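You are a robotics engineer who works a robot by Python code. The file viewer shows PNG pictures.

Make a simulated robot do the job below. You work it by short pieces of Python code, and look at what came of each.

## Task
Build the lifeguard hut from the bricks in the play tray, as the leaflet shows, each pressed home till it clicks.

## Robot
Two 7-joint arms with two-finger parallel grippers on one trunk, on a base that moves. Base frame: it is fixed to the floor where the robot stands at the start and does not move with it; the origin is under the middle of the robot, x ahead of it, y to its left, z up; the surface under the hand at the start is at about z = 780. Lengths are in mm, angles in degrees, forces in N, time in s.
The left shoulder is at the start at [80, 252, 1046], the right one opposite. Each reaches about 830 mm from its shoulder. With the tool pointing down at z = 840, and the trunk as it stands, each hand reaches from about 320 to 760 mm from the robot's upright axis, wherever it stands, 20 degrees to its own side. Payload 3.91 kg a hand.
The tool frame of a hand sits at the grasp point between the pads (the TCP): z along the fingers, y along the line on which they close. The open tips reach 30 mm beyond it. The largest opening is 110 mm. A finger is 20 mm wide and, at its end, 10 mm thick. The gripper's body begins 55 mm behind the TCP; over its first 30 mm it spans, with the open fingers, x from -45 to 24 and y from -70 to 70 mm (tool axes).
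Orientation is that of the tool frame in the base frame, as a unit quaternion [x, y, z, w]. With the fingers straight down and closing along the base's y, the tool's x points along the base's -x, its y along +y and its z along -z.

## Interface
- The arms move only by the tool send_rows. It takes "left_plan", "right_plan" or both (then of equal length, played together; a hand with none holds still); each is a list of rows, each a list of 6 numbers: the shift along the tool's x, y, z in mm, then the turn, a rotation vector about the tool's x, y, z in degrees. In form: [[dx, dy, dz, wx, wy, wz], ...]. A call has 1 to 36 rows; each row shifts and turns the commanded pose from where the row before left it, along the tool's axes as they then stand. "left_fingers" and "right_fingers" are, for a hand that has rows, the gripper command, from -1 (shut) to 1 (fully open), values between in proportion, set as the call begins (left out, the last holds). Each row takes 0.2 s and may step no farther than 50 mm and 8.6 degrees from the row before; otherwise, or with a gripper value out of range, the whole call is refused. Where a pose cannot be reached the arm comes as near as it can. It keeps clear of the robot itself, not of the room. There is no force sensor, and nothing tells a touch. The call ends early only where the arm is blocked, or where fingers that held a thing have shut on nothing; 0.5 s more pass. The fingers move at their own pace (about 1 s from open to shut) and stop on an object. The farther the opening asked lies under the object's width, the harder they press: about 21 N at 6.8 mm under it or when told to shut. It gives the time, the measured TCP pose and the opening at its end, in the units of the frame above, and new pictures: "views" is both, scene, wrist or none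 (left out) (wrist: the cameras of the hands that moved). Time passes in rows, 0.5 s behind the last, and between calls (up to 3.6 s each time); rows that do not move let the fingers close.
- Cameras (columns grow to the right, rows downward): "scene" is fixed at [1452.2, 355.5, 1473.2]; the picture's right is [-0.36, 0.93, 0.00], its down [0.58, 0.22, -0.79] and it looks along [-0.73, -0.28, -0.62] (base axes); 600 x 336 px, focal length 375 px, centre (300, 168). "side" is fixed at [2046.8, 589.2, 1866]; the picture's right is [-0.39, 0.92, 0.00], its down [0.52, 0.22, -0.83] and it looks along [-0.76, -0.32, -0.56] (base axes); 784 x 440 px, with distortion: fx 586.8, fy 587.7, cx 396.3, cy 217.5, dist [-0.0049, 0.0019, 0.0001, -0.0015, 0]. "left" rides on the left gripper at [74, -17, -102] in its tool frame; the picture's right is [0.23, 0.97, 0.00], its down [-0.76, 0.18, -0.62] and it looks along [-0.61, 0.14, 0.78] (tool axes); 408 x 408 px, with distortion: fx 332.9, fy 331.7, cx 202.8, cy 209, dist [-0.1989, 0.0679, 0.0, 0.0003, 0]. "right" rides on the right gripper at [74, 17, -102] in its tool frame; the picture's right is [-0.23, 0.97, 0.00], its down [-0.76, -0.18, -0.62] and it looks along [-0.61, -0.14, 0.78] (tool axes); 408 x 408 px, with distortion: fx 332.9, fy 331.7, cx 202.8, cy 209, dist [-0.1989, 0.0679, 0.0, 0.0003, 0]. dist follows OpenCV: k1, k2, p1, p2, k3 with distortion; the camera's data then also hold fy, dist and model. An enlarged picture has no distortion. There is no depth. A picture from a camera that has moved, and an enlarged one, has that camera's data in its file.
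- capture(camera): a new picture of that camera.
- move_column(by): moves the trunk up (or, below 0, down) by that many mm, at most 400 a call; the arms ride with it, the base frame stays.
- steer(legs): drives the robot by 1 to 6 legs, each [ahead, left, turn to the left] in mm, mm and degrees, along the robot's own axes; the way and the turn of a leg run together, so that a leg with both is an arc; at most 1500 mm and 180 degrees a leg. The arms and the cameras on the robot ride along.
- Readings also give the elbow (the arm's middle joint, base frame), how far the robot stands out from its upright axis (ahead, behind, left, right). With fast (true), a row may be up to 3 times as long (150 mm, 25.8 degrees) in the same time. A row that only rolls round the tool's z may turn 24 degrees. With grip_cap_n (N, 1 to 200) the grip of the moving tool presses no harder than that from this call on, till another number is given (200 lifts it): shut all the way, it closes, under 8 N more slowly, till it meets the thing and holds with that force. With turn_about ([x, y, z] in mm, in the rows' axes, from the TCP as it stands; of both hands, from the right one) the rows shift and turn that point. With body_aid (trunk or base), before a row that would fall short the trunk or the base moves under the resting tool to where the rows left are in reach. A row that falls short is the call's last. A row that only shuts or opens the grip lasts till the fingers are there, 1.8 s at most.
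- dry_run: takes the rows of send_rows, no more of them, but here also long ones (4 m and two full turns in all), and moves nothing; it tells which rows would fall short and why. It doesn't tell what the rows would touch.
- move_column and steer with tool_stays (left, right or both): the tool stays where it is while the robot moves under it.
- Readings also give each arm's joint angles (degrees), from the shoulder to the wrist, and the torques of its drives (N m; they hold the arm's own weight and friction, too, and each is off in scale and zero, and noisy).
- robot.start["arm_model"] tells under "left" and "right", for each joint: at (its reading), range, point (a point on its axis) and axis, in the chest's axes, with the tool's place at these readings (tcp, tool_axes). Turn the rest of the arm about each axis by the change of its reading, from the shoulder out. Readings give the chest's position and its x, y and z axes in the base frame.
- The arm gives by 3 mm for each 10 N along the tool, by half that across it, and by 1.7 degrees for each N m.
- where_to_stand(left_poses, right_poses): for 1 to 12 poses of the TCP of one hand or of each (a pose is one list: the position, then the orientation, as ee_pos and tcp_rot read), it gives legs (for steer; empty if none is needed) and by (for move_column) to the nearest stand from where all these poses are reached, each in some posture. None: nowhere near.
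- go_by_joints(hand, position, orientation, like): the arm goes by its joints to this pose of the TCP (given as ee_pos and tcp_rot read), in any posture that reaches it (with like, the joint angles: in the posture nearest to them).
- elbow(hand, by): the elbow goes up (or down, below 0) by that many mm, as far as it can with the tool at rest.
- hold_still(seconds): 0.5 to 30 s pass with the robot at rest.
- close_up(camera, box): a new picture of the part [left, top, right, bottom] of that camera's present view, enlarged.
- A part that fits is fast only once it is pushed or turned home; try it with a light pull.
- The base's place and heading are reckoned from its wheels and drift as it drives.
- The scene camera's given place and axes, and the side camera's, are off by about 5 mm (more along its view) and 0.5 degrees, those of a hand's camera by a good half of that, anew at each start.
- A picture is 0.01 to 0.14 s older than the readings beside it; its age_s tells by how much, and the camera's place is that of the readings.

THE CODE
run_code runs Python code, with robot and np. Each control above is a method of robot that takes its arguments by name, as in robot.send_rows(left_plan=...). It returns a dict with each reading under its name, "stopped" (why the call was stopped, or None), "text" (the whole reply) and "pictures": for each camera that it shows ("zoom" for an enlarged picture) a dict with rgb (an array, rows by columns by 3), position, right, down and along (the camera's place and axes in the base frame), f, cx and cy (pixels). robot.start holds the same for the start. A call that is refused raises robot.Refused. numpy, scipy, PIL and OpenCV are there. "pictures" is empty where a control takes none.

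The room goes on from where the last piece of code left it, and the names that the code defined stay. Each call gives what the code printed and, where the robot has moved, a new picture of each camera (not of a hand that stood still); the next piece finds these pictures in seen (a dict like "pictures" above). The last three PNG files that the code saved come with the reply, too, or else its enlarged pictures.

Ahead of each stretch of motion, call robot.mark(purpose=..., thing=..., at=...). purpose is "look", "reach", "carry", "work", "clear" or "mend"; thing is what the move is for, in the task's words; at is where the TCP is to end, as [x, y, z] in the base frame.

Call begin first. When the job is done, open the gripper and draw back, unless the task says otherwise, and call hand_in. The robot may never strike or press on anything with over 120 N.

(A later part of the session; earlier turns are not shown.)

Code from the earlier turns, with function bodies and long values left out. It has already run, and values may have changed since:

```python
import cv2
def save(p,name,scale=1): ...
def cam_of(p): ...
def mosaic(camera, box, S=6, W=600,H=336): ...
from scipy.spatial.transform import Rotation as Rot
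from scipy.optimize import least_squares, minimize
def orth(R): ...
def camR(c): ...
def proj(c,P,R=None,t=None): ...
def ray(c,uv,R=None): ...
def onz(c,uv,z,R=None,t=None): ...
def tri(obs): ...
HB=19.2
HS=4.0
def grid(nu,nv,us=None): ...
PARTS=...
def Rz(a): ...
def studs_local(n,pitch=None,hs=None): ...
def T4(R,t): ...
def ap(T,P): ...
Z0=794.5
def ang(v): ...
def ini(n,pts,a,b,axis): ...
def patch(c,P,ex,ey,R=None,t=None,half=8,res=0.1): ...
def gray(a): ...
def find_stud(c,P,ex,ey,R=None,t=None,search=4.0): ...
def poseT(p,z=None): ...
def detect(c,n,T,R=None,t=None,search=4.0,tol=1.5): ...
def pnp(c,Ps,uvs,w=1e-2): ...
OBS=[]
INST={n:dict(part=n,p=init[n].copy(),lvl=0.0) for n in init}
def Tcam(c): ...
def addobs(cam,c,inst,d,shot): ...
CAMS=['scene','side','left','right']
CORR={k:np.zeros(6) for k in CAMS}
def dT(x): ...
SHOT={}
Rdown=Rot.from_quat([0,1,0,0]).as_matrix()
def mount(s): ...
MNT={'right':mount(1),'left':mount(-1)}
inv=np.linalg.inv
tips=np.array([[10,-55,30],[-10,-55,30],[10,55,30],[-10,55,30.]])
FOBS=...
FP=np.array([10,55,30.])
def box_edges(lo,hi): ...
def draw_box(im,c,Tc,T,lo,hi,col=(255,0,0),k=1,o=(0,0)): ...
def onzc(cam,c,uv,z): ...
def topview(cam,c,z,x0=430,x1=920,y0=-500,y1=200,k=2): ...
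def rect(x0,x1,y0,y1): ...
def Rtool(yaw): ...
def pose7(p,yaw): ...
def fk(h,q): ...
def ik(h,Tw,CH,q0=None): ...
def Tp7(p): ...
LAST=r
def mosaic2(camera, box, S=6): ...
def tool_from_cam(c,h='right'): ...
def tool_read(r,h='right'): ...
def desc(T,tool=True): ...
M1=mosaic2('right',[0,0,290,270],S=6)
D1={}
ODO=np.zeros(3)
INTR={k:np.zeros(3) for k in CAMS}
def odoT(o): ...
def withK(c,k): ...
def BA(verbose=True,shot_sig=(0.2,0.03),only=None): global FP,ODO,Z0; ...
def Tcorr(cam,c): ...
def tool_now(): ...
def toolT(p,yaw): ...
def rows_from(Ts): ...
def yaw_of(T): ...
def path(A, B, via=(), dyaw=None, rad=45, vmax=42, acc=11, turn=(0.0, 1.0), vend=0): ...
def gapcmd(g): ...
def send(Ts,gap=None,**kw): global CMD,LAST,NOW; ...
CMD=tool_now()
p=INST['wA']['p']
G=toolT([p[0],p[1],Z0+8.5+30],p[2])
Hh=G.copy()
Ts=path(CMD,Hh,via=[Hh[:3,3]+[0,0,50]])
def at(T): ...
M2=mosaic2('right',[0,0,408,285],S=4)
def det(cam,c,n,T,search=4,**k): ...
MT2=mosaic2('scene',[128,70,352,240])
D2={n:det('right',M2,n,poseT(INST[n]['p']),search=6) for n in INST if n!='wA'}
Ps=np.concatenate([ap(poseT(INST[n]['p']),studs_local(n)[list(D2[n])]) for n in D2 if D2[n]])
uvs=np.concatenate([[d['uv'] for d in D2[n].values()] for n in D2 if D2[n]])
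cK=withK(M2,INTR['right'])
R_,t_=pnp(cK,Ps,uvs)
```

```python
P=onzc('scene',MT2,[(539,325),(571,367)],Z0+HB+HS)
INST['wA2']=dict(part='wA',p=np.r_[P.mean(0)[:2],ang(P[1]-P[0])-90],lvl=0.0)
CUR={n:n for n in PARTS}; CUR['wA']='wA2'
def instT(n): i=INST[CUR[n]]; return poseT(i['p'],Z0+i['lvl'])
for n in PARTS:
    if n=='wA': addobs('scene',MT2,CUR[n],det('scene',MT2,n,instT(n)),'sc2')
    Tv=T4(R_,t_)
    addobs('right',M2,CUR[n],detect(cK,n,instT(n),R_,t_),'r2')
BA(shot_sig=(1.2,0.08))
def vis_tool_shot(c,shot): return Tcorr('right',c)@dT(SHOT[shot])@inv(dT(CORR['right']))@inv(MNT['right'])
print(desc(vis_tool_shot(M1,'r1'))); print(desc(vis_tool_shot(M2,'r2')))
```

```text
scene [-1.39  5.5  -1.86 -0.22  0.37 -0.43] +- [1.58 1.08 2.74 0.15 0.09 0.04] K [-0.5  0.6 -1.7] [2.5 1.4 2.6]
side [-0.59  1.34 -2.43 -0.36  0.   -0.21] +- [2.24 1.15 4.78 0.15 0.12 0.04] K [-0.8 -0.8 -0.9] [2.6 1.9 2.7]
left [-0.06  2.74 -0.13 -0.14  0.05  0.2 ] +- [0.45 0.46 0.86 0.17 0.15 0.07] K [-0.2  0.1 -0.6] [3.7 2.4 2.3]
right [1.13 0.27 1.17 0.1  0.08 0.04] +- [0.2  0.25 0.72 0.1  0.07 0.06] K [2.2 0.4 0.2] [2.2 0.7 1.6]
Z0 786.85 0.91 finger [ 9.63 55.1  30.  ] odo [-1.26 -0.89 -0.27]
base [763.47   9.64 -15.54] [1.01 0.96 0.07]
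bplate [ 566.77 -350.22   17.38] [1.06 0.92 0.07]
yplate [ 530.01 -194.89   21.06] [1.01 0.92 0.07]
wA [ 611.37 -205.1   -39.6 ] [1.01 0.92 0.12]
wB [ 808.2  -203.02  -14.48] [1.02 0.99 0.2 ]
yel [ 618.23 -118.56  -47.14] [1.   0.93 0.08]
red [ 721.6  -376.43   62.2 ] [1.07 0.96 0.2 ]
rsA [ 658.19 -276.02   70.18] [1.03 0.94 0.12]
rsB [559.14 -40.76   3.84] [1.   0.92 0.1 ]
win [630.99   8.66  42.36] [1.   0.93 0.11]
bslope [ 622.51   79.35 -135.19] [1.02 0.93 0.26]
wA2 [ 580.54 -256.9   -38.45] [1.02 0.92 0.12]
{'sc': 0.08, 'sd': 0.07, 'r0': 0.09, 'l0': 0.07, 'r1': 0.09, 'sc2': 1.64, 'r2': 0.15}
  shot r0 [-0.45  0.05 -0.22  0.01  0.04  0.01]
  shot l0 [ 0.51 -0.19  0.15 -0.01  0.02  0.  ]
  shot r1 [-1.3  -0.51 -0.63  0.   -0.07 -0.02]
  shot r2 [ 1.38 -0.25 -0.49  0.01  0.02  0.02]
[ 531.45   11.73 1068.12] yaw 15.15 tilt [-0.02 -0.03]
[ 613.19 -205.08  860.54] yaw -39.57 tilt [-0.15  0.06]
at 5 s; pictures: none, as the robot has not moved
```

```python
for o in OBS:
    if o['inst']=='wA2':
        T=Tcorr(o['cam'],o['c'])@dT(SHOT.get(o['shot'],np.zeros(6)))
        print(o['cam'],o['ks'],(proj(withK(o['c'],INTR[o['cam']]),ap(instT('wA'),o['L']),T[:3,:3],T[:3,3])-o['uv']).round(2).tolist())
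def part_box(n): p=PARTS[n]; return (-8*p['nu'],-8*p['nv'],0),(8*p['nu'],8*p['nv'],p['h'])
im=np.clip(M2['rgb']*1.2,0,255).astype(np.uint8); Tc=Tcorr('right',M2)@dT(SHOT['r2']); cK=withK(M2,INTR['right'])
for n in('wA','rsA','yplate','yel','bplate'): draw_box(im,cK,Tc,instT(n),*part_box(n),(0,255,255))
save(im[250:1100,50:1000],'p.png',1.4)
```

```text
scene [0, 1, 2, 3] [[-1.62, -1.49], [-1.72, -1.53], [-1.57, -1.62], [-1.87, -1.65]]
right [0, 3] [[0.16, -0.41], [0.21, -0.37]]
at 5 s; pictures: p.png
```

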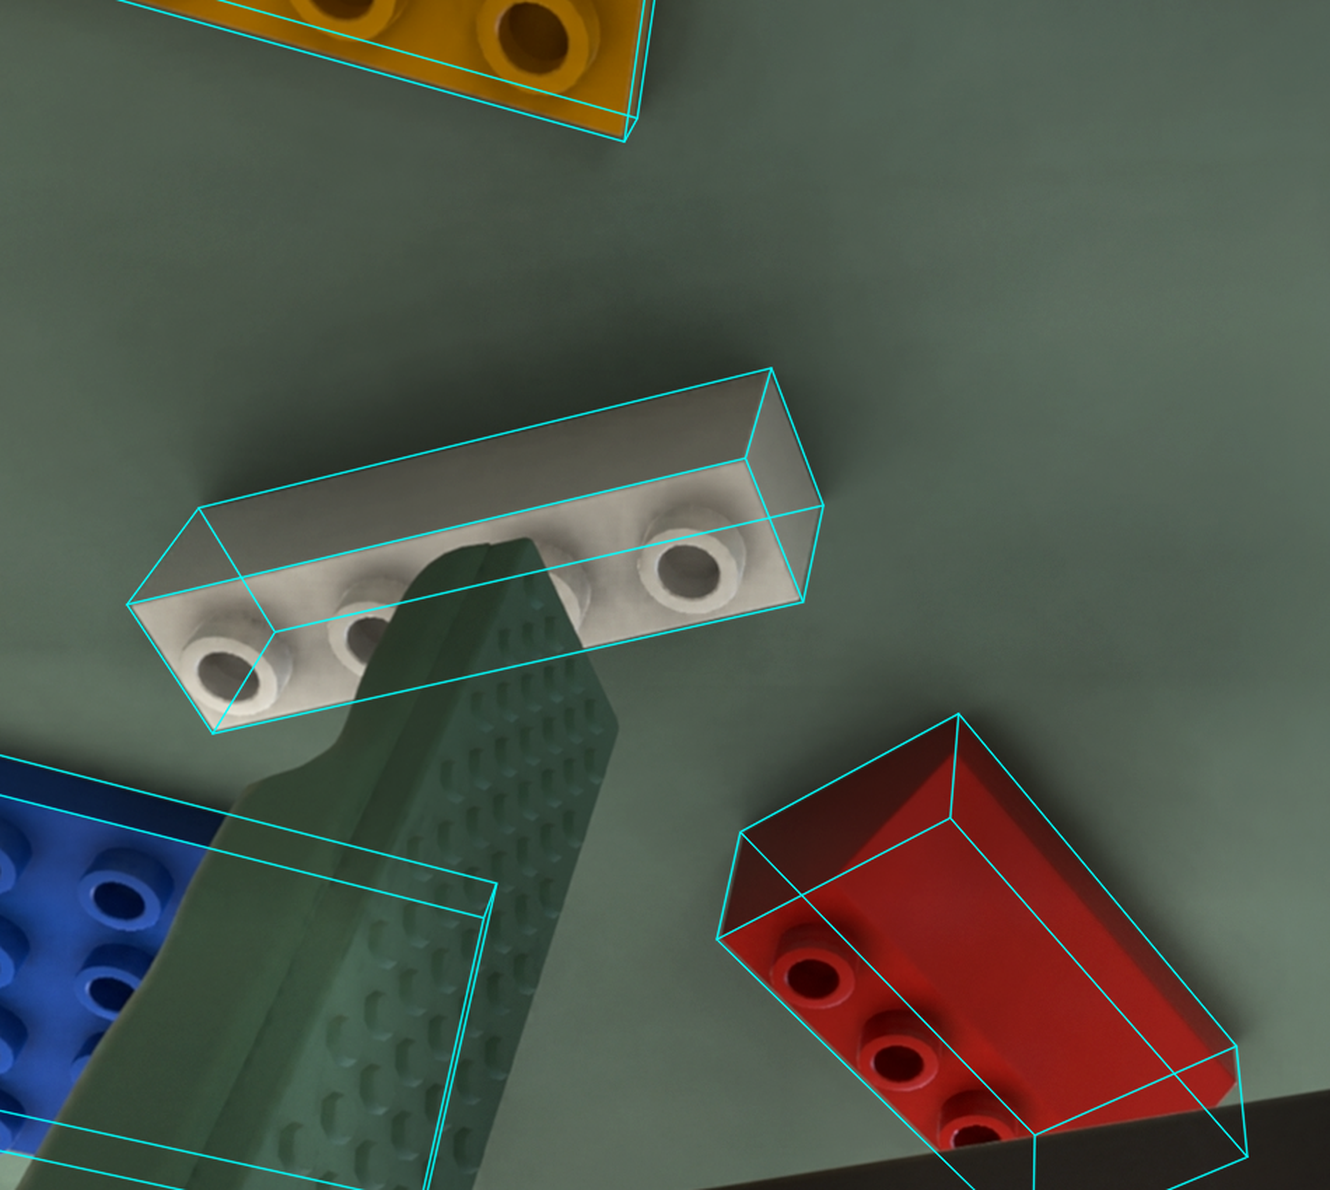

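```python
def fit6(n,views,T0,prior=None):
    # views: (camera, its pose, detections); prior: sigmas (xyz mm, rot deg) about T0
    L=studs_local(n); sg=np.array(prior if prior is not None else [50,50,50,30,30,30],float)
    def f(x):
        T=T0@dT(x); return np.concatenate([(proj(c,ap(T,L[list(d)]),Tc[:3,:3],Tc[:3,3])-np.array([v['uv'] for v in d.values()])).ravel()/0.2 for c,Tc,d in views if d]+[x/sg])
    s=least_squares(f,np.zeros(6),loss='soft_l1',f_scale=2.0)
    return T0@dT(s.x),float(np.sqrt(np.mean(s.fun[:-6]**2))*0.2)
def view(cam,c,n,T,Tc=None,search=4):
    Tc=Tcorr(cam,c) if Tc is None else Tc; ck=withK(c,INTR[cam]); return ck,Tc,detect(ck,n,T,Tc[:3,:3],Tc[:3,3],search=search)
M2b=mosaic2('right',[0,0,408,285],S=4); print(desc(tool_from_cam(M2b)),desc(tool_from_cam(M2)))
for n in('wA','rsA','yplate','bplate'):
  for MM in (M2,M2b):
    T,e=fit6(n,[view('scene',MT2,n,instT(n)),view('right',MM,n,instT(n),Tc)],instT(n),[50,50,50,1,0.01,5]); print(n,desc(T,False),round(e,2))
def clearance(G,gap,skip):
    out={}
    pts=np.array([[x,s*(gap/2+y),30] for s in(1,-1) for x in np.linspace(-10,10,9) for y in(0,5,10)])
    for n in PARTS:
        if n in skip: continue
        q=ap(inv(instT(n))@G,pts); lo,hi=part_box(n)
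        d=np.hypot(np.maximum(abs(q[:,0])-hi[0],0),np.maximum(abs(q[:,1])-hi[1],0)).min()
        if d<25: out[n]=round(float(d),1)
    return out
p=INST['wA2']['p']; G=toolT([p[0],p[1],Z0+8.5+30],p[2]); print(clearance(G,80,['wA']))
```

```text
[ 614.12 -205.65  860.33] yaw -39.30 tilt [-0.18  0.07] [ 614.12 -205.65  860.33] yaw -39.30 tilt [-0.18  0.07]
wA [ 580.49 -257.6   786.12] yaw -38.72 tilt [-0.4   0.32] 1.48
wA [ 580.48 -257.6   786.12] yaw -38.72 tilt [-0.4   0.32] 1.48
rsA [ 658.21 -276.    786.87] yaw 70.25 tilt [-0.03 -0.09] 0.09
rsA [ 658.2  -276.    786.86] yaw 70.24 tilt [-0.03 -0.07] 0.09
yplate [ 530.01 -194.89  786.85] yaw 21.08 tilt [-0.03 -0.01] 0.09
yplate [ 530.01 -194.89  786.85] yaw 21.08 tilt [-0.03 -0.01] 0.09
bplate [ 566.77 -350.2   786.87] yaw 17.38 tilt [-0.02 -0.01] 0.08
bplate [ 566.77 -350.21  786.87] yaw 17.38 tilt [-0.02 -0.01] 0.08
{'bplate': 16.6}
at 5 s; pictures: 255_zoom.png, 256_zoom.png, 257_zoom.png
```

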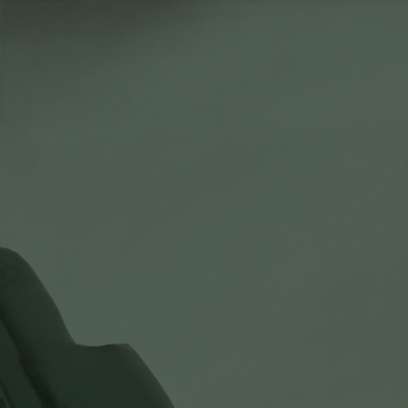

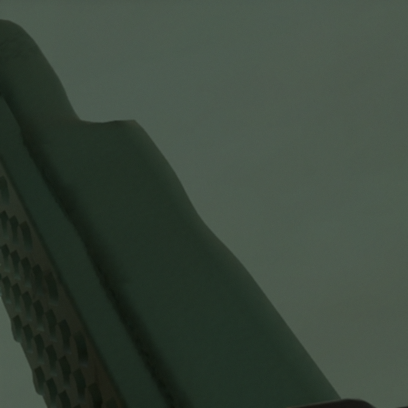

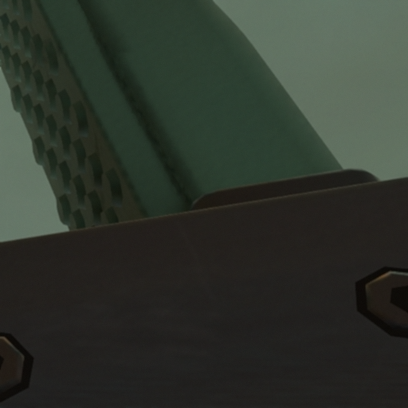

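```python
def blank(): save(np.zeros((8,8,3)),'b.png')
def locate(c,refs,search=6,T0=None):
    # hand camera pose from the studs of resting parts
    Tc=Tcorr('right',c) if T0 is None else T0; ck=withK(c,INTR['right'])
    for it in range(2):
        D={n:detect(ck,n,instT(n),Tc[:3,:3],Tc[:3,3],search=search if it==0 else 1.5) for n in refs}; D={n:d for n,d in D.items() if d}
        Ps=np.concatenate([ap(instT(n),studs_local(n)[list(d)]) for n,d in D.items()]); uvs=np.concatenate([[v['uv'] for v in d.values()] for d in D.values()])
        Tr=Tcorr('right',c)
        def f(x):
            T=Tr@dT(x); return np.r_[(proj(ck,Ps,T[:3,:3],T[:3,3])-uvs).ravel()/0.2,x/[3,3,3,.15,.15,.15]]
        s=least_squares(f,np.zeros(6)); s=least_squares(f,s.x,loss='cauchy',f_scale=3.0); Tc=Tr@dT(s.x)
    print(' refs',{n:(len(d),round(float(np.sqrt(np.mean((proj(ck,ap(instT(n),studs_local(n)[list(d)]),Tc[:3,:3],Tc[:3,3])-[v['uv'] for v in d.values()])**2))),2)) for n,d in D.items()})
    return Tc
def tool_of(Tc): return Tc@inv(dT(CORR['right']))@inv(MNT['right'])
ERR=vis_tool_shot(M2,'r2')[:3,3]-CMD[:3,3]; print(ERR)
Hh=G.copy(); Hh[:3,3]+=np.array([0,0,24])-ERR
robot.mark(purpose='reach',thing='first white 1x4 brick, at its new place',at=at(G))
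r=send(path(CMD,Hh))
M3=mosaic2('right',[0,0,408,285],S=4); Tc=locate(M3,['yplate','bplate','rsA','yel']); print(desc(tool_of(Tc)))
T,e=fit6('wA',[view('right',M3,'wA',instT('wA'),Tc,search=6)],instT('wA'),[50,50,50,1,0.01,10]); print(desc(T,False),e)
save(np.clip(M3['rgb']*1.2,0,255),'p.png',0.6)
```

```text
[ 1.40793772 -0.10875742  0.65412714]
t 6.4 stopped None gap 80.0 q [119.0, 100.3, -87.6, 123.0, -90.4, 88.0, -103.5] tau [4.06, 0.83, 7.65, 0.62, 0.17, -0.1, -0.21]
 cmd  [ 579.13 -256.79  848.69] yaw -38.45 tilt [0. 0.]
 cam  [ 577.81 -256.59  849.18] yaw -38.73 tilt [-0.  -0.1]
 read [ 576.7  -256.14  848.6 ] yaw -38.81 tilt [0. 0.]
 refs {'yplate': (2, 0.17), 'bplate': (12, 0.11), 'rsA': (2, 0.11)}
[ 578.52 -256.11  849.44] yaw -38.66 tilt [-0.03 -0.1 ]
[ 577.3  -262.92  786.57] yaw -38.50 tilt [ 0.03 -0.02] 0.040298647905729
at 6 s; pictures: scene, right, side, p.png
```

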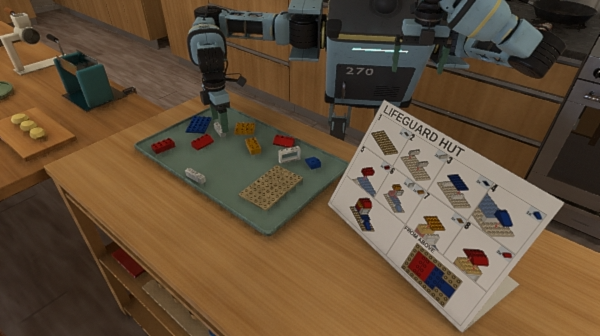

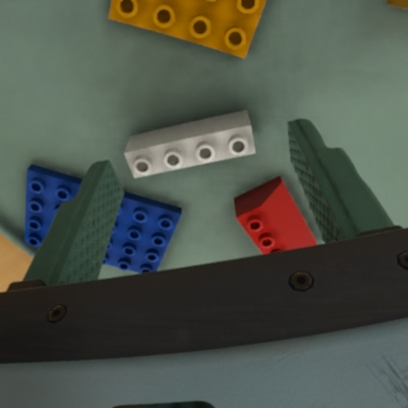

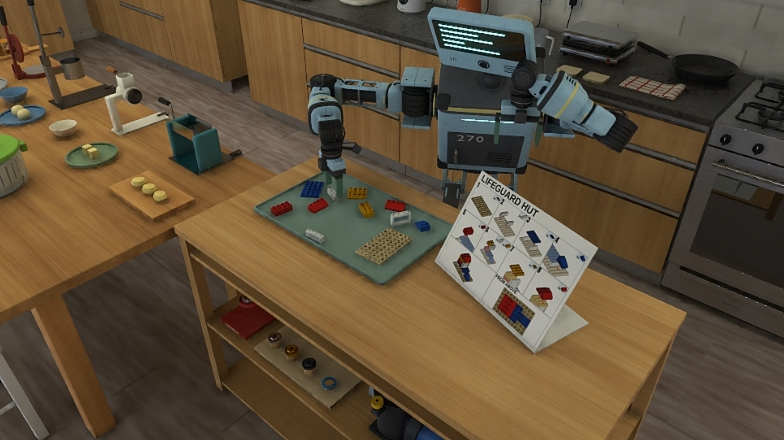

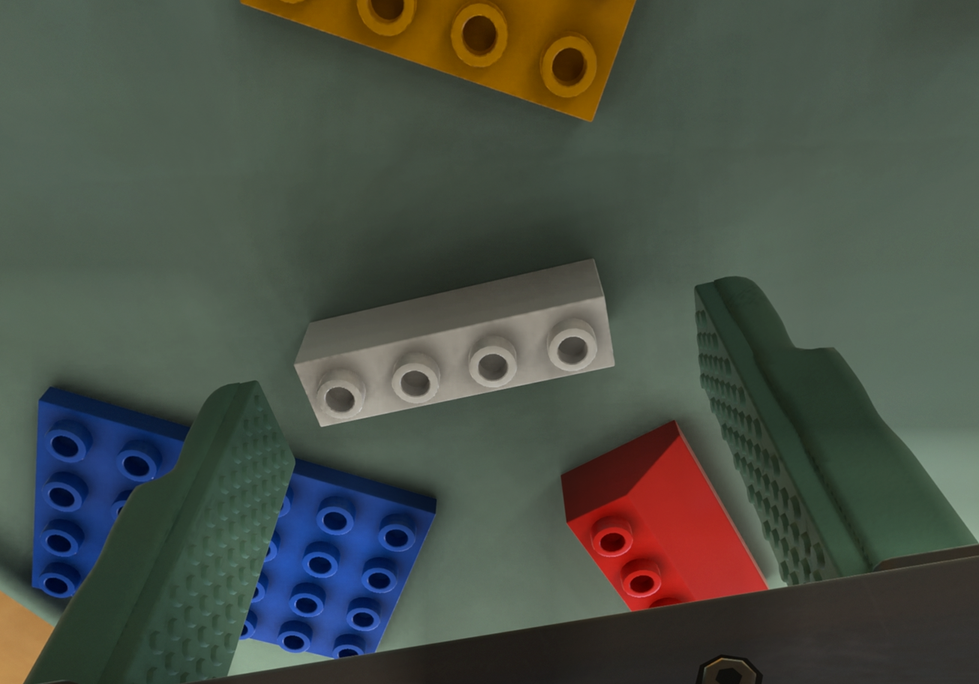

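```python
OBS[:]=[o for o in OBS if o['inst']!='wA2']
def scene_at(P,cam='scene',w=100,h=56):
    c0=robot.start['pictures'][cam]; Tc=Tcorr(cam,c0); u,v=proj(c0,np.array(P,float),Tc[:3,:3],Tc[:3,3])[0]
    if cam=='side': w,h=max(w,131),max(h,74)
    return mosaic2(cam,[int(u-w/2),int(v-h/2),int(u-w/2)+w,int(v-h/2)+h])
def set_inst(n,T): INST[CUR[n]]['p']=np.array([T[0,3],T[1,3],ang(T[:3,0])])
set_inst('wA',T); S=scene_at(T[:3,3])
vs=view('scene',S,'wA',T); T2,e=fit6('wA',[vs,view('right',M3,'wA',T,Tc)],T,[50,50,50,1,0.01,10]); print(len(vs[2]),desc(T2,False),e)
LOG=[]
def note_err(Tc):
    global ERR,VIS
    VIS=tool_of(Tc); ERR=VIS[:3,3]-CMD[:3,3]; LOG.append(dict(cmd=CMD.copy(),vis=VIS.copy(),r=LAST)); print(' vis ',desc(VIS),'err',ERR.round(2))
note_err(Tc)
p=INST['wA2']['p']; G=toolT([p[0],p[1],Z0+8.5+30],p[2]); print(clearance(G,80,['wA']))
if e<0.3 and len(vs[2])>0:
    G[:3,3]-=np.array([0,0,0.7])
    r=send(path(CMD,G,via=[G[:3,3]+[0,0,14]]))
    M4=mosaic2('right',[0,0,408,285],S=4); Tc=locate(M4,['yplate','bplate','rsA','wA']); note_err(Tc)
    print('part in tool',ap(inv(VIS),instT('wA')[:3,3]).round(2))
    save(np.clip(M4['rgb']*1.2,0,255),'p.png',0.6)
```

```text
3 [ 577.26 -262.74  786.83] yaw -38.39 tilt [ 0.19 -0.15] 0.13680065838777686
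 vis  [ 578.52 -256.11  849.44] yaw -38.66 tilt [-0.03 -0.1 ] err [-0.61  0.68  0.75]
{'bplate': 11.8}
t 7.5 stopped None gap 80.0 q [116.3, 100.6, -90.0, 122.3, -92.6, 83.6, -104.3] tau [4.2, 2.1, 7.76, 1.04, 0.08, -0.15, -0.19]
 cmd  [ 577.3  -262.92  824.65] yaw -38.50 tilt [0. 0.]
 cam  [ 576.96 -262.36  823.62] yaw -38.68 tilt [-0.06  0.05]
 read [ 574.98 -261.44  823.4 ] yaw -38.81 tilt [0.04 0.11]
 refs {'yplate': (2, 0.17), 'bplate': (8, 0.25), 'wA': (4, 0.22)}
 vis  [ 577.31 -261.76  824.54] yaw -38.68 tilt [0.04 0.05] err [ 0.01  1.16 -0.11]
part in tool [[-0.76 -0.91 37.69]]
at 8 s; pictures: scene, right, side, p.png
```

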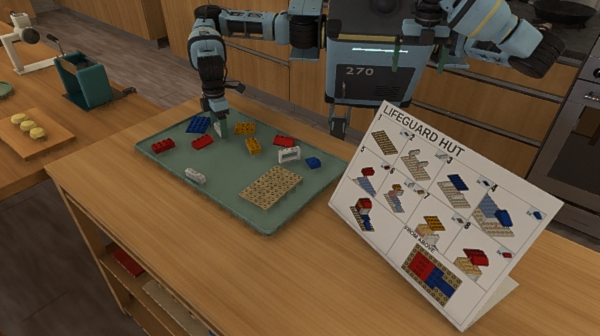

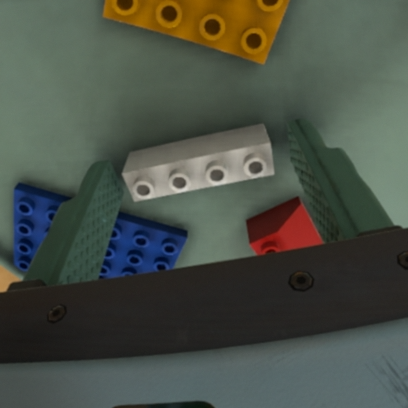

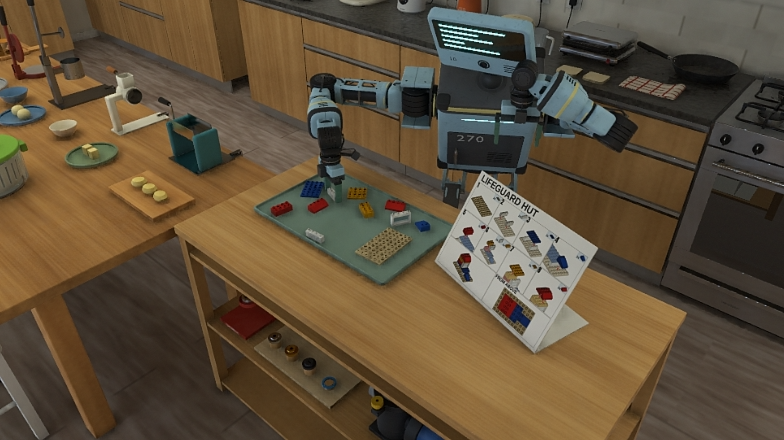

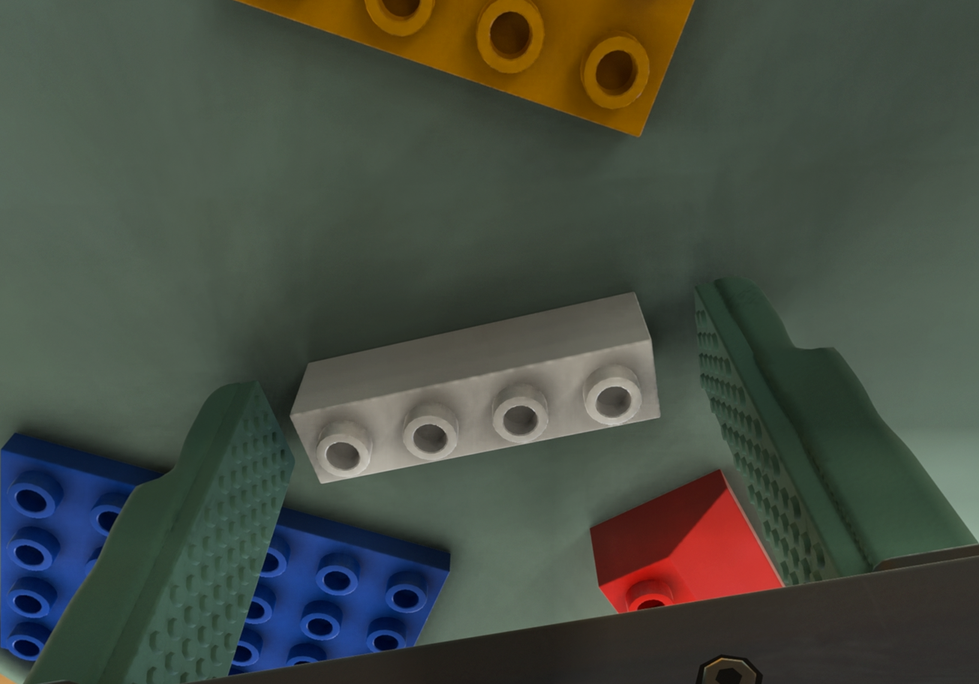

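```python
SLOT={'wA':(56,0,6.4),'wB':(-24,0,6.4),'bplate':(16,0,25.6),'bslope':(-56,180,6.4),'red':(48,0,32.0),'win':(8,0,32.0),'yel':(48,0,51.2),'yplate':(32,0,70.4),'rsB':(48,0,76.8),'rsA':(16,180,76.8)}
BUILT=['base']; BASE=instT('base')
def slotT(n):
    if n=='base': return np.eye(4)
    x,a,z=SLOT[n]; return T4(Rz(a),[x,0,z])
def instT(n):
    if n in BUILT: return BASE@slotT(n)
    i=INST[CUR[n]]; return poseT(i['p'],Z0+i['lvl'])
def shut():
    global LAST
    r=robot.send_rows(right_plan=[[0,0,0,0,0,0]],right_fingers=-1); LAST=r; print('t',r['clock'],'gap',r['right_finger_gap'],r['stopped']); return r
CAMT=lambda: MNT['right']@dT(CORR['right'])
def inhand(c,n,H0,prior=(20,20,20,3,0.3,10),search=4):
    v=view('right',c,n,H0,CAMT(),search); H,e=fit6(n,[v],H0,prior)
    print(' in hand',len(v[2]),'studs',desc(T4(Rdown,[0,0,0])@H,False),'rms',round(e,2)); return H
robot.mark(purpose='reach',thing='first white 1x4 brick',at=at(CMD))
H0=inv(VIS)@instT('wA')
r=shut()
c=mosaic2('right',[90,110,300,240],S=4); HELD=inhand(c,'wA',H0)
if 58<r['right_finger_gap']<66:
    TG=BASE@slotT('wA')@inv(HELD); print(desc(TG))
    Hh=toolT(TG[:3,3]+[0,0,10],yaw_of(TG))
    robot.mark(purpose='carry',thing='first white 1x4 brick',at=at(TG))
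    r=send(path(CMD,Hh,via=[CMD[:3,3]+[0,0,55],Hh[:3,3]+[0,0,40]]))
    c=mosaic2('right',[0,0,408,285],S=4); Tc=locate(c,['base']); note_err(Tc); HELD=inhand(c,'wA',HELD)
    print('part vs slot',desc(inv(BASE@slotT('wA'))@VIS@HELD,False))
    save(np.clip(c['rgb']*1.2,0,255),'p.png',0.6); S=scene_at(TG[:3,3]-[0,0,25]); save(np.clip(S['rgb']*1.4,0,255),'p2.png',1.5)
```

```text
t 8.5 gap 62.5 None
 in hand 4 studs [  0.96  -0.21 -37.95] yaw 0.16 tilt [ 0.24 -0.07] rms 0.1
[816.64  -4.75 831.19] yaw -15.70 tilt [-0.22  0.13]
t 11.9 stopped None gap 62.5 q [120.9, 38.5, -88.8, 67.4, -91.6, 89.2, -120.3] tau [18.05, -0.24, 7.58, 1.2, 0.18, -0.1, -0.2]
 cmd  [816.64  -4.75 841.19] yaw -15.70 tilt [-0.  0.]
 cam  [816.08  -4.58 840.56] yaw -15.60 tilt [-0.09  0.17]
 read [816.    -4.88 839.8 ] yaw -15.79 tilt [-0.08  0.24]
 refs {'base': (18, 0.22)}
 vis  [817.58  -5.14 840.59] yaw -15.70 tilt [-0.08  0.08] err [ 0.94 -0.4  -0.6 ]
 in hand 4 studs [  1.02  -0.23 -38.05] yaw 0.16 tilt [ 0.25 -0.07] rms 0.14
part vs slot [ 1.08 -0.05  9.29] yaw -0.00 tilt [ 0.15 -0.01]
at 12 s; pictures: scene, right, side, p.png, p2.png
```

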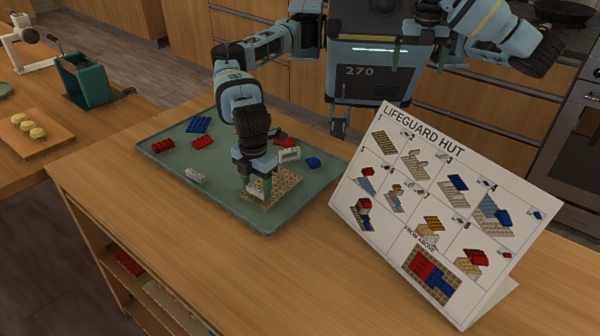

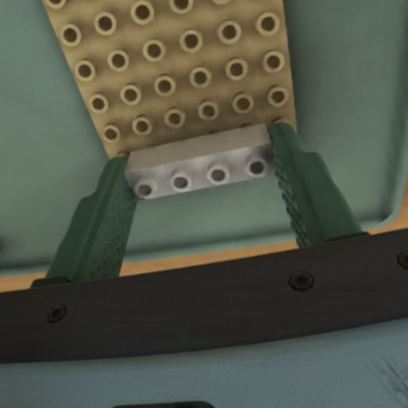

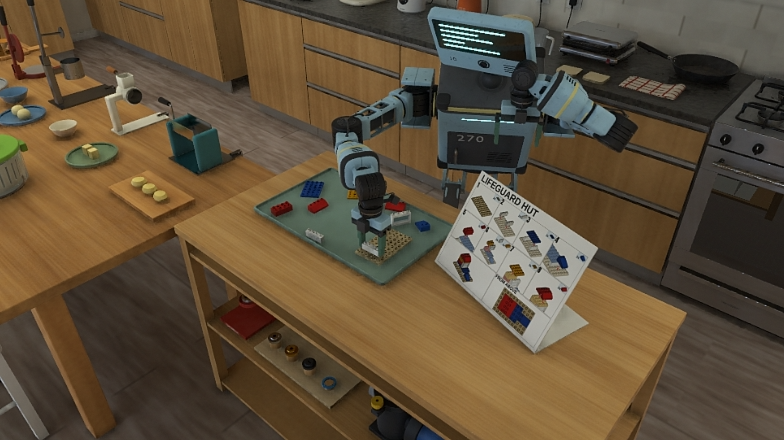

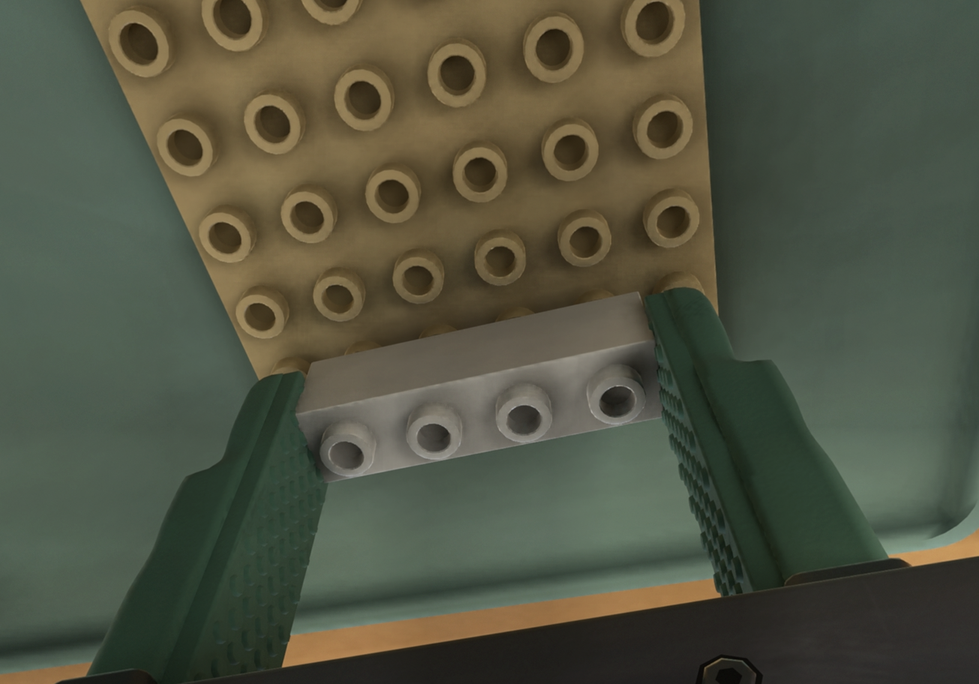

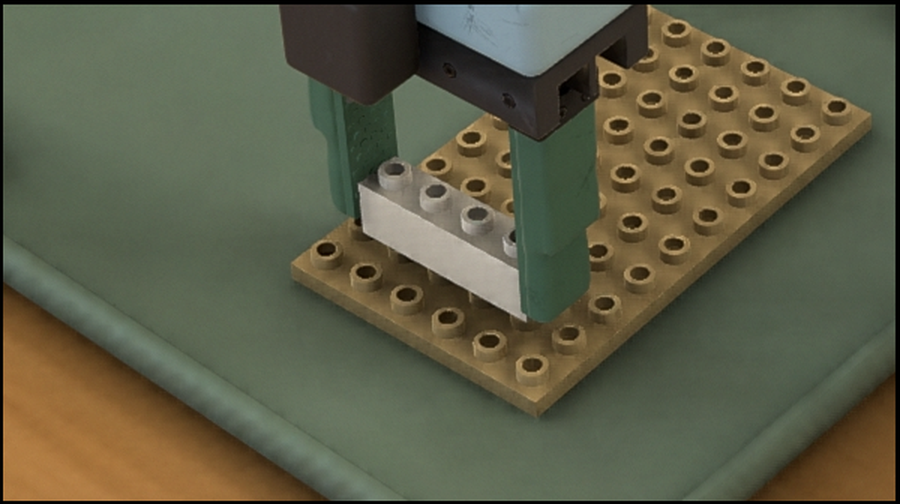

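```python
def fit_base(S,free=False):
    global BASE
    ck=withK(S,INTR['scene']); Tc=Tcorr('scene',S)
    D={n:detect(ck,n,instT(n),Tc[:3,:3],Tc[:3,3],search=5) for n in BUILT}; D={n:d for n,d in D.items() if d}
    d=D['base']; L=studs_local('base')[list(d)]; uv=np.array([v['uv'] for v in d.values()])
    B0=poseT([BASE[0,3],BASE[1,3],ang(BASE[:3,0])])
    sg=np.array([50,50,5,3,3,30]) if free else np.array([50,50,1e-3,1e-3,1e-3,30])
    f=lambda x:np.r_[(proj(ck,ap(B0@dT(x),L),Tc[:3,:3],Tc[:3,3])-uv).ravel()/0.1,x/sg]
    s=least_squares(f,np.zeros(6),loss='soft_l1',f_scale=2.0,x_scale='jac'); B=B0@dT(s.x)
    print(' base',len(d),desc(B,False),'rms',round(float(np.sqrt(np.mean(s.fun[:-6]**2))*0.1),2))
    if not free: BASE=B
    return B
def measure(n,refs=None,pics=True,search=5):
    global HELD,REL,cH,cS,TcH
    cS=scene_at((BASE@slotT(n))[:3,3]*0.7+BASE[:3,3]*0.3,h=80); fit_base(cS)
    cH=mosaic2('right',[0,0,408,285],S=4); TcH=locate(cH,refs or BUILT,search=search); note_err(TcH); HELD=inhand(cH,n,HELD)
    T=VIS@HELD; REL=inv(BASE@slotT(n))@T; print(' part vs slot (hand cam)',desc(REL,False))
    vs=view('scene',cS,n,T,search=2)
    if vs[2]:
        T2,e=fit6(n,[vs,view('right',cH,n,T,TcH,search=2)],T,(20,20,20,3,0.3,10)); print(' part vs slot (both)    ',desc(inv(BASE@slotT(n))@T2,False),len(vs[2]),round(e,2))
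    if pics:
        a=cv2.resize(np.clip(cH['rgb']*1.25,0,255).astype(np.uint8),(1031,720),interpolation=cv2.INTER_AREA); b=cv2.resize(np.clip(cS['rgb']*1.4,0,255).astype(np.uint8),(900,720),interpolation=cv2.INTER_CUBIC)
        save(np.hstack([a,b]),'p.png')
def line(A,B,n):
    rv=Rot.from_matrix(B[:3,:3]@A[:3,:3].T).as_rotvec()
    return [T4(Rot.from_rotvec(rv*s).as_matrix()@A[:3,:3],A[:3,3]+(B[:3,3]-A[:3,3])*s) for s in np.linspace(0,1,n+1)]
def corrected(n,z,tilt=False):
    # command that would put the held part z above its seat
    P=VIS@HELD; Sg=BASE@slotT(n)
    dR=Sg[:3,:3]@P[:3,:3].T
    if not tilt: dR=Rz(Rot.from_matrix(dR).as_rotvec(degrees=True)[2])
    want=Sg[:3,3]+[0,0,z]+dR@(VIS[:3,3]-P[:3,3])
    return T4(dR@CMD[:3,:3],CMD[:3,3]+want-VIS[:3,3])
def up(T,dz): T=T.copy(); T[2,3]+=dz; return T
measure('wA',pics=False)
A=corrected('wA',6.0); B=corrected('wA',1.0)
r=send(line(CMD,A,1)+line(A,B,2)[1:])
measure('wA')
```

```text
base 36 [763.45   9.67 786.85] yaw -15.53 tilt [-0. -0.] rms 0.12
 refs {'base': (18, 0.22)}
 vis  [817.56  -5.11 840.59] yaw -15.69 tilt [-0.08  0.08] err [ 0.92 -0.36 -0.6 ]
 in hand 4 studs [  1.02  -0.23 -38.04] yaw 0.16 tilt [ 0.25 -0.07] rms 0.14
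 part vs slot (hand cam) [ 1.08 -0.05  9.3 ] yaw -0.00 tilt [ 0.15 -0.01]
 part vs slot (both)     [0.7  0.21 9.9 ] yaw 0.26 tilt [ 0.6  -0.01] 3 0.45
t 12.7 stopped None gap 62.5 q [120.3, 38.7, -88.8, 67.9, -91.9, 88.7, -119.9] tau [15.92, -0.86, 6.49, 1.28, 0.35, -0.23, -0.13]
 cmd  [815.62  -4.41 832.89] yaw -15.69 tilt [-0.  0.]
 cam  [815.05  -5.39 834.49] yaw -15.74 tilt [-0.18  0.02]
 read [815.01  -4.38 834.6 ] yaw -15.79 tilt [-0.21  0.15]
 base 34 [763.45   9.68 786.85] yaw -15.53 tilt [-0. -0.] rms 0.12
 refs {'base': (20, 0.31)}
 vis  [815.97  -4.84 834.99] yaw -15.69 tilt [-0.15 -0.07] err [ 0.35 -0.43  2.1 ]
 in hand 4 studs [  0.97  -0.16 -37.96] yaw 0.25 tilt [ 0.4  -0.07] rms 0.13
 part vs slot (hand cam) [-0.47 -0.17  3.79] yaw 0.09 tilt [ 0.28 -0.17]
 part vs slot (both)     [-0.73 -0.05  4.18] yaw 0.18 tilt [ 0.45 -0.17] 3 0.34
at 13 s; pictures: scene, right, side, p.png
```

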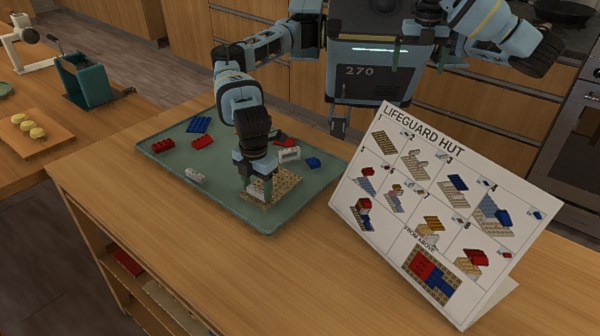

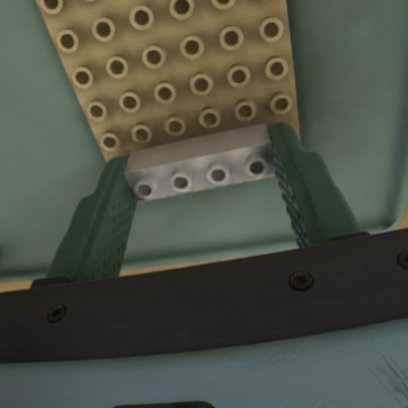

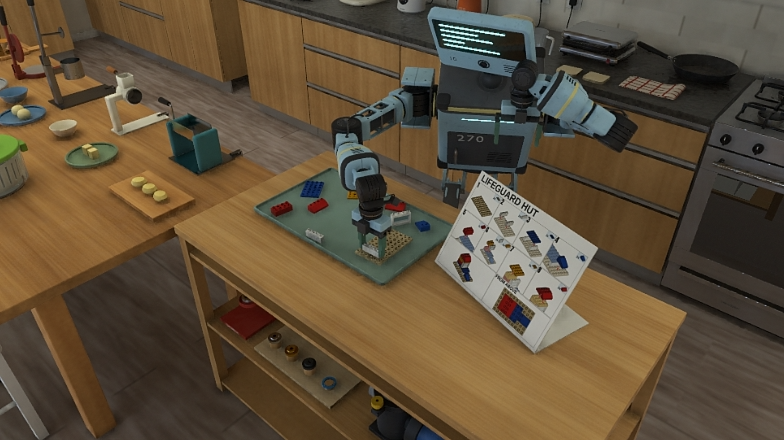

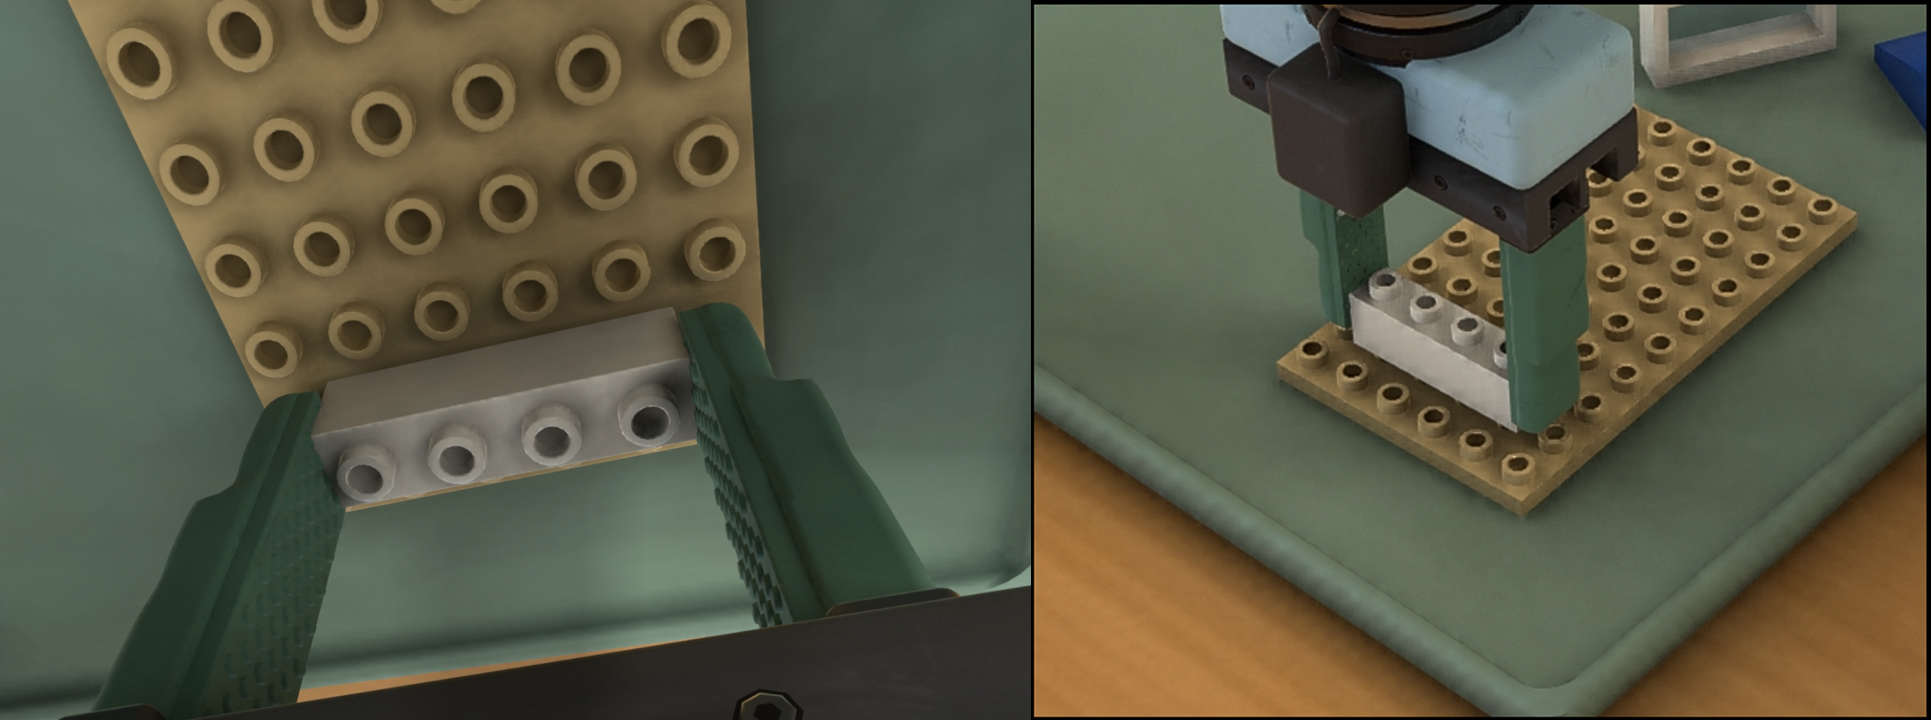

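```python
robot.mark(purpose='work',thing='first white 1x4 brick: press home',at=at(TG))
d=BASE[:3,:3]@np.array([0.6,0.1,0]); A=CMD.copy(); A[:3,3]+=d+[0,0,-0.5]; B=up(A,-4.5)
r=send(line(CMD,A,1)+line(A,B,3)[1:])
measure('wA')
```

```text
t 13.7 stopped None gap 62.5 q [120.2, 38.5, -88.8, 67.6, -92.0, 88.6, -120.0] tau [11.28, -0.49, 4.42, 0.95, 0.24, -0.66, -0.24]
 cmd  [816.22  -4.47 827.89] yaw -15.69 tilt [-0.  0.]
 cam  [815.65  -4.56 834.41] yaw -15.67 tilt [-0.15 -0.18]
 read [815.21  -4.08 834.6 ] yaw -15.79 tilt [-0.13 -0.1 ]
 base 34 [763.47   9.69 786.85] yaw -15.53 tilt [-0. -0.] rms 0.12
 refs {'base': (20, 0.32)}
 vis  [816.14  -4.45 834.98] yaw -15.72 tilt [-0.18 -0.27] err [-0.08  0.02  7.09]
 in hand 4 studs [  0.96  -0.16 -37.95] yaw 0.26 tilt [ 0.42 -0.07] rms 0.14
 part vs slot (hand cam) [-0.3   0.24  3.79] yaw 0.06 tilt [ 0.32 -0.37]
 part vs slot (both)     [-0.52  0.32  4.13] yaw 0.09 tilt [ 0.39 -0.37] 3 0.32
at 14 s; pictures: scene, side, p.png
```

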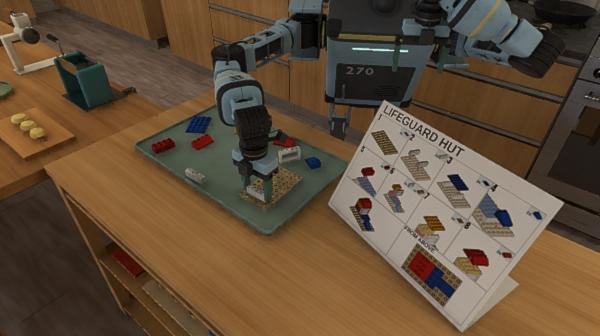

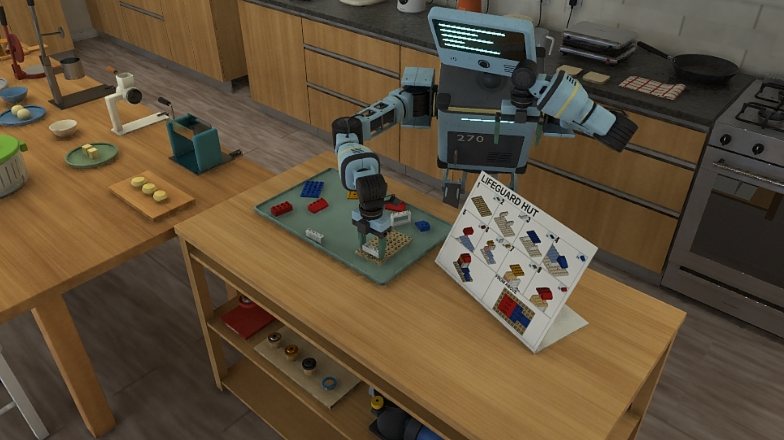

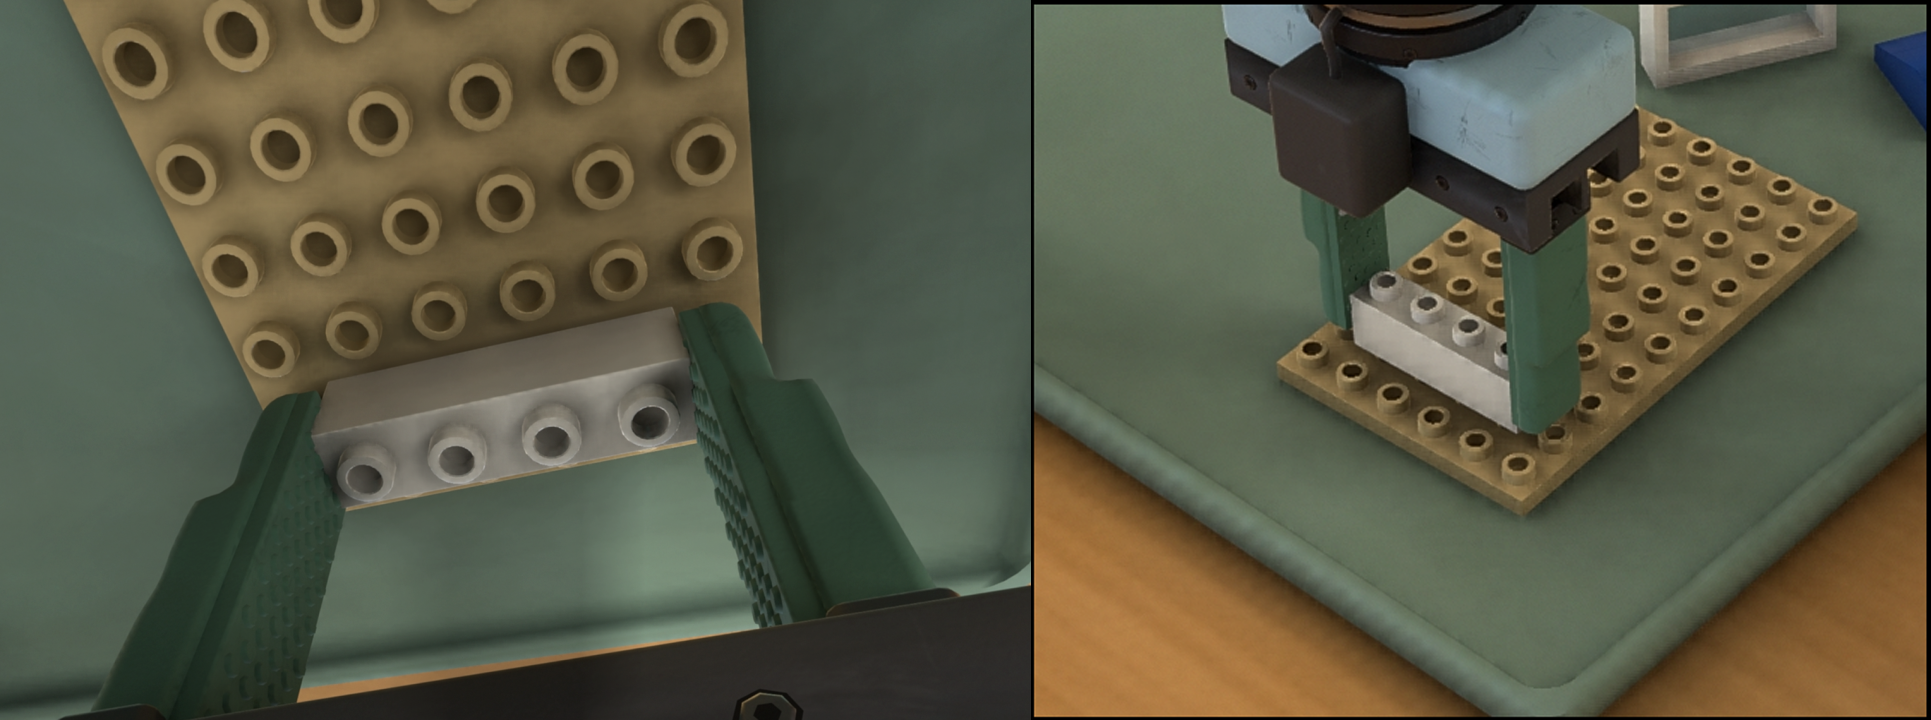

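```python
def jac(r,h='right'):
    q=np.array(r[h+'_joint angles']); CH=T4(orth(np.array(r['chest axes']).T),r['chest position']); T0=CH@fk(h,q)[0]; J=np.zeros((6,7))
    for i in range(7):
        dq=q.copy(); dq[i]+=0.01; T=CH@fk(h,dq)[0]
        J[:3,i]=(T[:3,3]-T0[:3,3])/1000/np.radians(0.01); J[3:,i]=Rot.from_matrix(T[:3,:3]@T0[:3,:3].T).as_rotvec()/np.radians(0.01)
    return J
def force(r,r0):
    J=jac(r); dt=np.array(r['right_joint torques'])-np.array(r0['right_joint torques'])
    return np.linalg.lstsq(J[:3].T,dt,rcond=None)[0].round(1)
FREE=[l['r'] for l in LOG if abs(l['r']['clock']-11.9)<0.01][0]
print(jac(LAST)[:3].round(3)); print(force(LOG[-2]['r'],FREE),force(LAST,FREE)); print(LAST['text'])
c6=mosaic2('right',[90,90,310,220],S=6); ck=withK(c6,INTR['right'])
im=np.clip(c6['rgb']*1.5,0,255).astype(np.uint8); T=VIS@HELD
draw_box(im,ck,TcH,T,*part_box('wA'),(0,255,255))
def draw_studs(im,ck,Tc,n,T,col=(255,0,0),k=1,o=(0,0),bottom=False):
    th=np.linspace(0,2*np.pi,24,endpoint=False)
    for P in studs_local(n):
        for rr,dz in ((2.85,0),(4.7,0))+(((4.7,-HS),) if bottom else ()):
            uv=(proj(ck,ap(T,P+np.c_[rr*np.cos(th),rr*np.sin(th),th*0+dz]),Tc[:3,:3],Tc[:3,3])-np.array(o)+.5)*k-.5
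            for p in uv:
                if abs(p).max()<5000: cv2.circle(im,tuple(int(v) for v in np.round(p*16)),8,col,-1,cv2.LINE_AA,4)
draw_studs(im,ck,TcH,'wA',T,bottom=True); draw_studs(im,ck,TcH,'base',BASE,(0,0,255),bottom=True)
save(im,'p.png',1.4)
im=cv2.resize(np.clip(cS['rgb']*1.5,0,255).astype(np.uint8)[160:360,150:420],None,fx=6,fy=6,interpolation=cv2.INTER_CUBIC); save(im,'p3.png',0.7)
ck=withK(cS,INTR['scene']); draw_box(im,ck,Tcorr('scene',cS),T,*part_box('wA'),(0,255,255),k=6,o=(150,160)); draw_studs(im,ck,Tcorr('scene',cS),'wA',T,k=6,o=(150,160)); draw_studs(im,ck,Tcorr('scene',cS),'base',BASE,(0,0,255),k=6,o=(150,160));draw_box(im,ck,Tcorr('scene',cS),BASE,*part_box('base'),(0,255,255),k=6,o=(150,160))
save(im,'p2.png')
```

```text
[[ 0.205  0.093  0.087 -0.192 -0.133 -0.136 -0.   ]
 [ 0.056 -0.568  0.173  0.248  0.136 -0.133 -0.   ]
 [ 0.562  0.003  0.302  0.009 -0.     0.    -0.   ]]
[ 0.3  1.  -4.1] [  2.    1.  -12.6]
clock: 13.7
left_ee_pos: [433.7, 307.6, 1070.4]
left_tcp_rot: [-0.134, 0.991, -0.001, 0.0]
left_finger_gap: 110.0
left_joint angles: [133.4, 23.0, -59.4, 117.0, -63.8, 115.1, -77.4]
left_joint torques: [13.85, 0.94, 6.36, -2.27, 0.04, 0.09, 0.06]
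left_elbow: [394.7, 578.6, 1117.9]
right_ee_pos: [816.0, -2.4, 834.6]
right_tcp_rot: [0.135, 0.991, -0.001, 0.001]
right_finger_gap: 62.5
right_joint angles: [120.2, 38.5, -88.8, 67.6, -92.0, 88.6, -120.0]
right_joint torques: [11.28, -0.49, 4.42, 0.95, 0.24, -0.66, -0.24]
right_elbow: [576.8, -197.1, 1031.1]
right joints allow a turn about the tool's z of: [290.0, -50.0]
trunk travel left (down, up): [-307.0, 207.0]
robot x, y, heading: [116.8, 130.5, 15.5]
stands out: [690.0, 315.0, 430.0, 501.0]
chest position: [174.7, 146.0, 1057.6]
chest axes: [[0.8076, 0.2216, -0.5465], [-0.2649, 0.9643, -0.0003], [0.5269, 0.145, 0.8375]]
at 14 s; pictures: p.png, p3.png, p2.png
```

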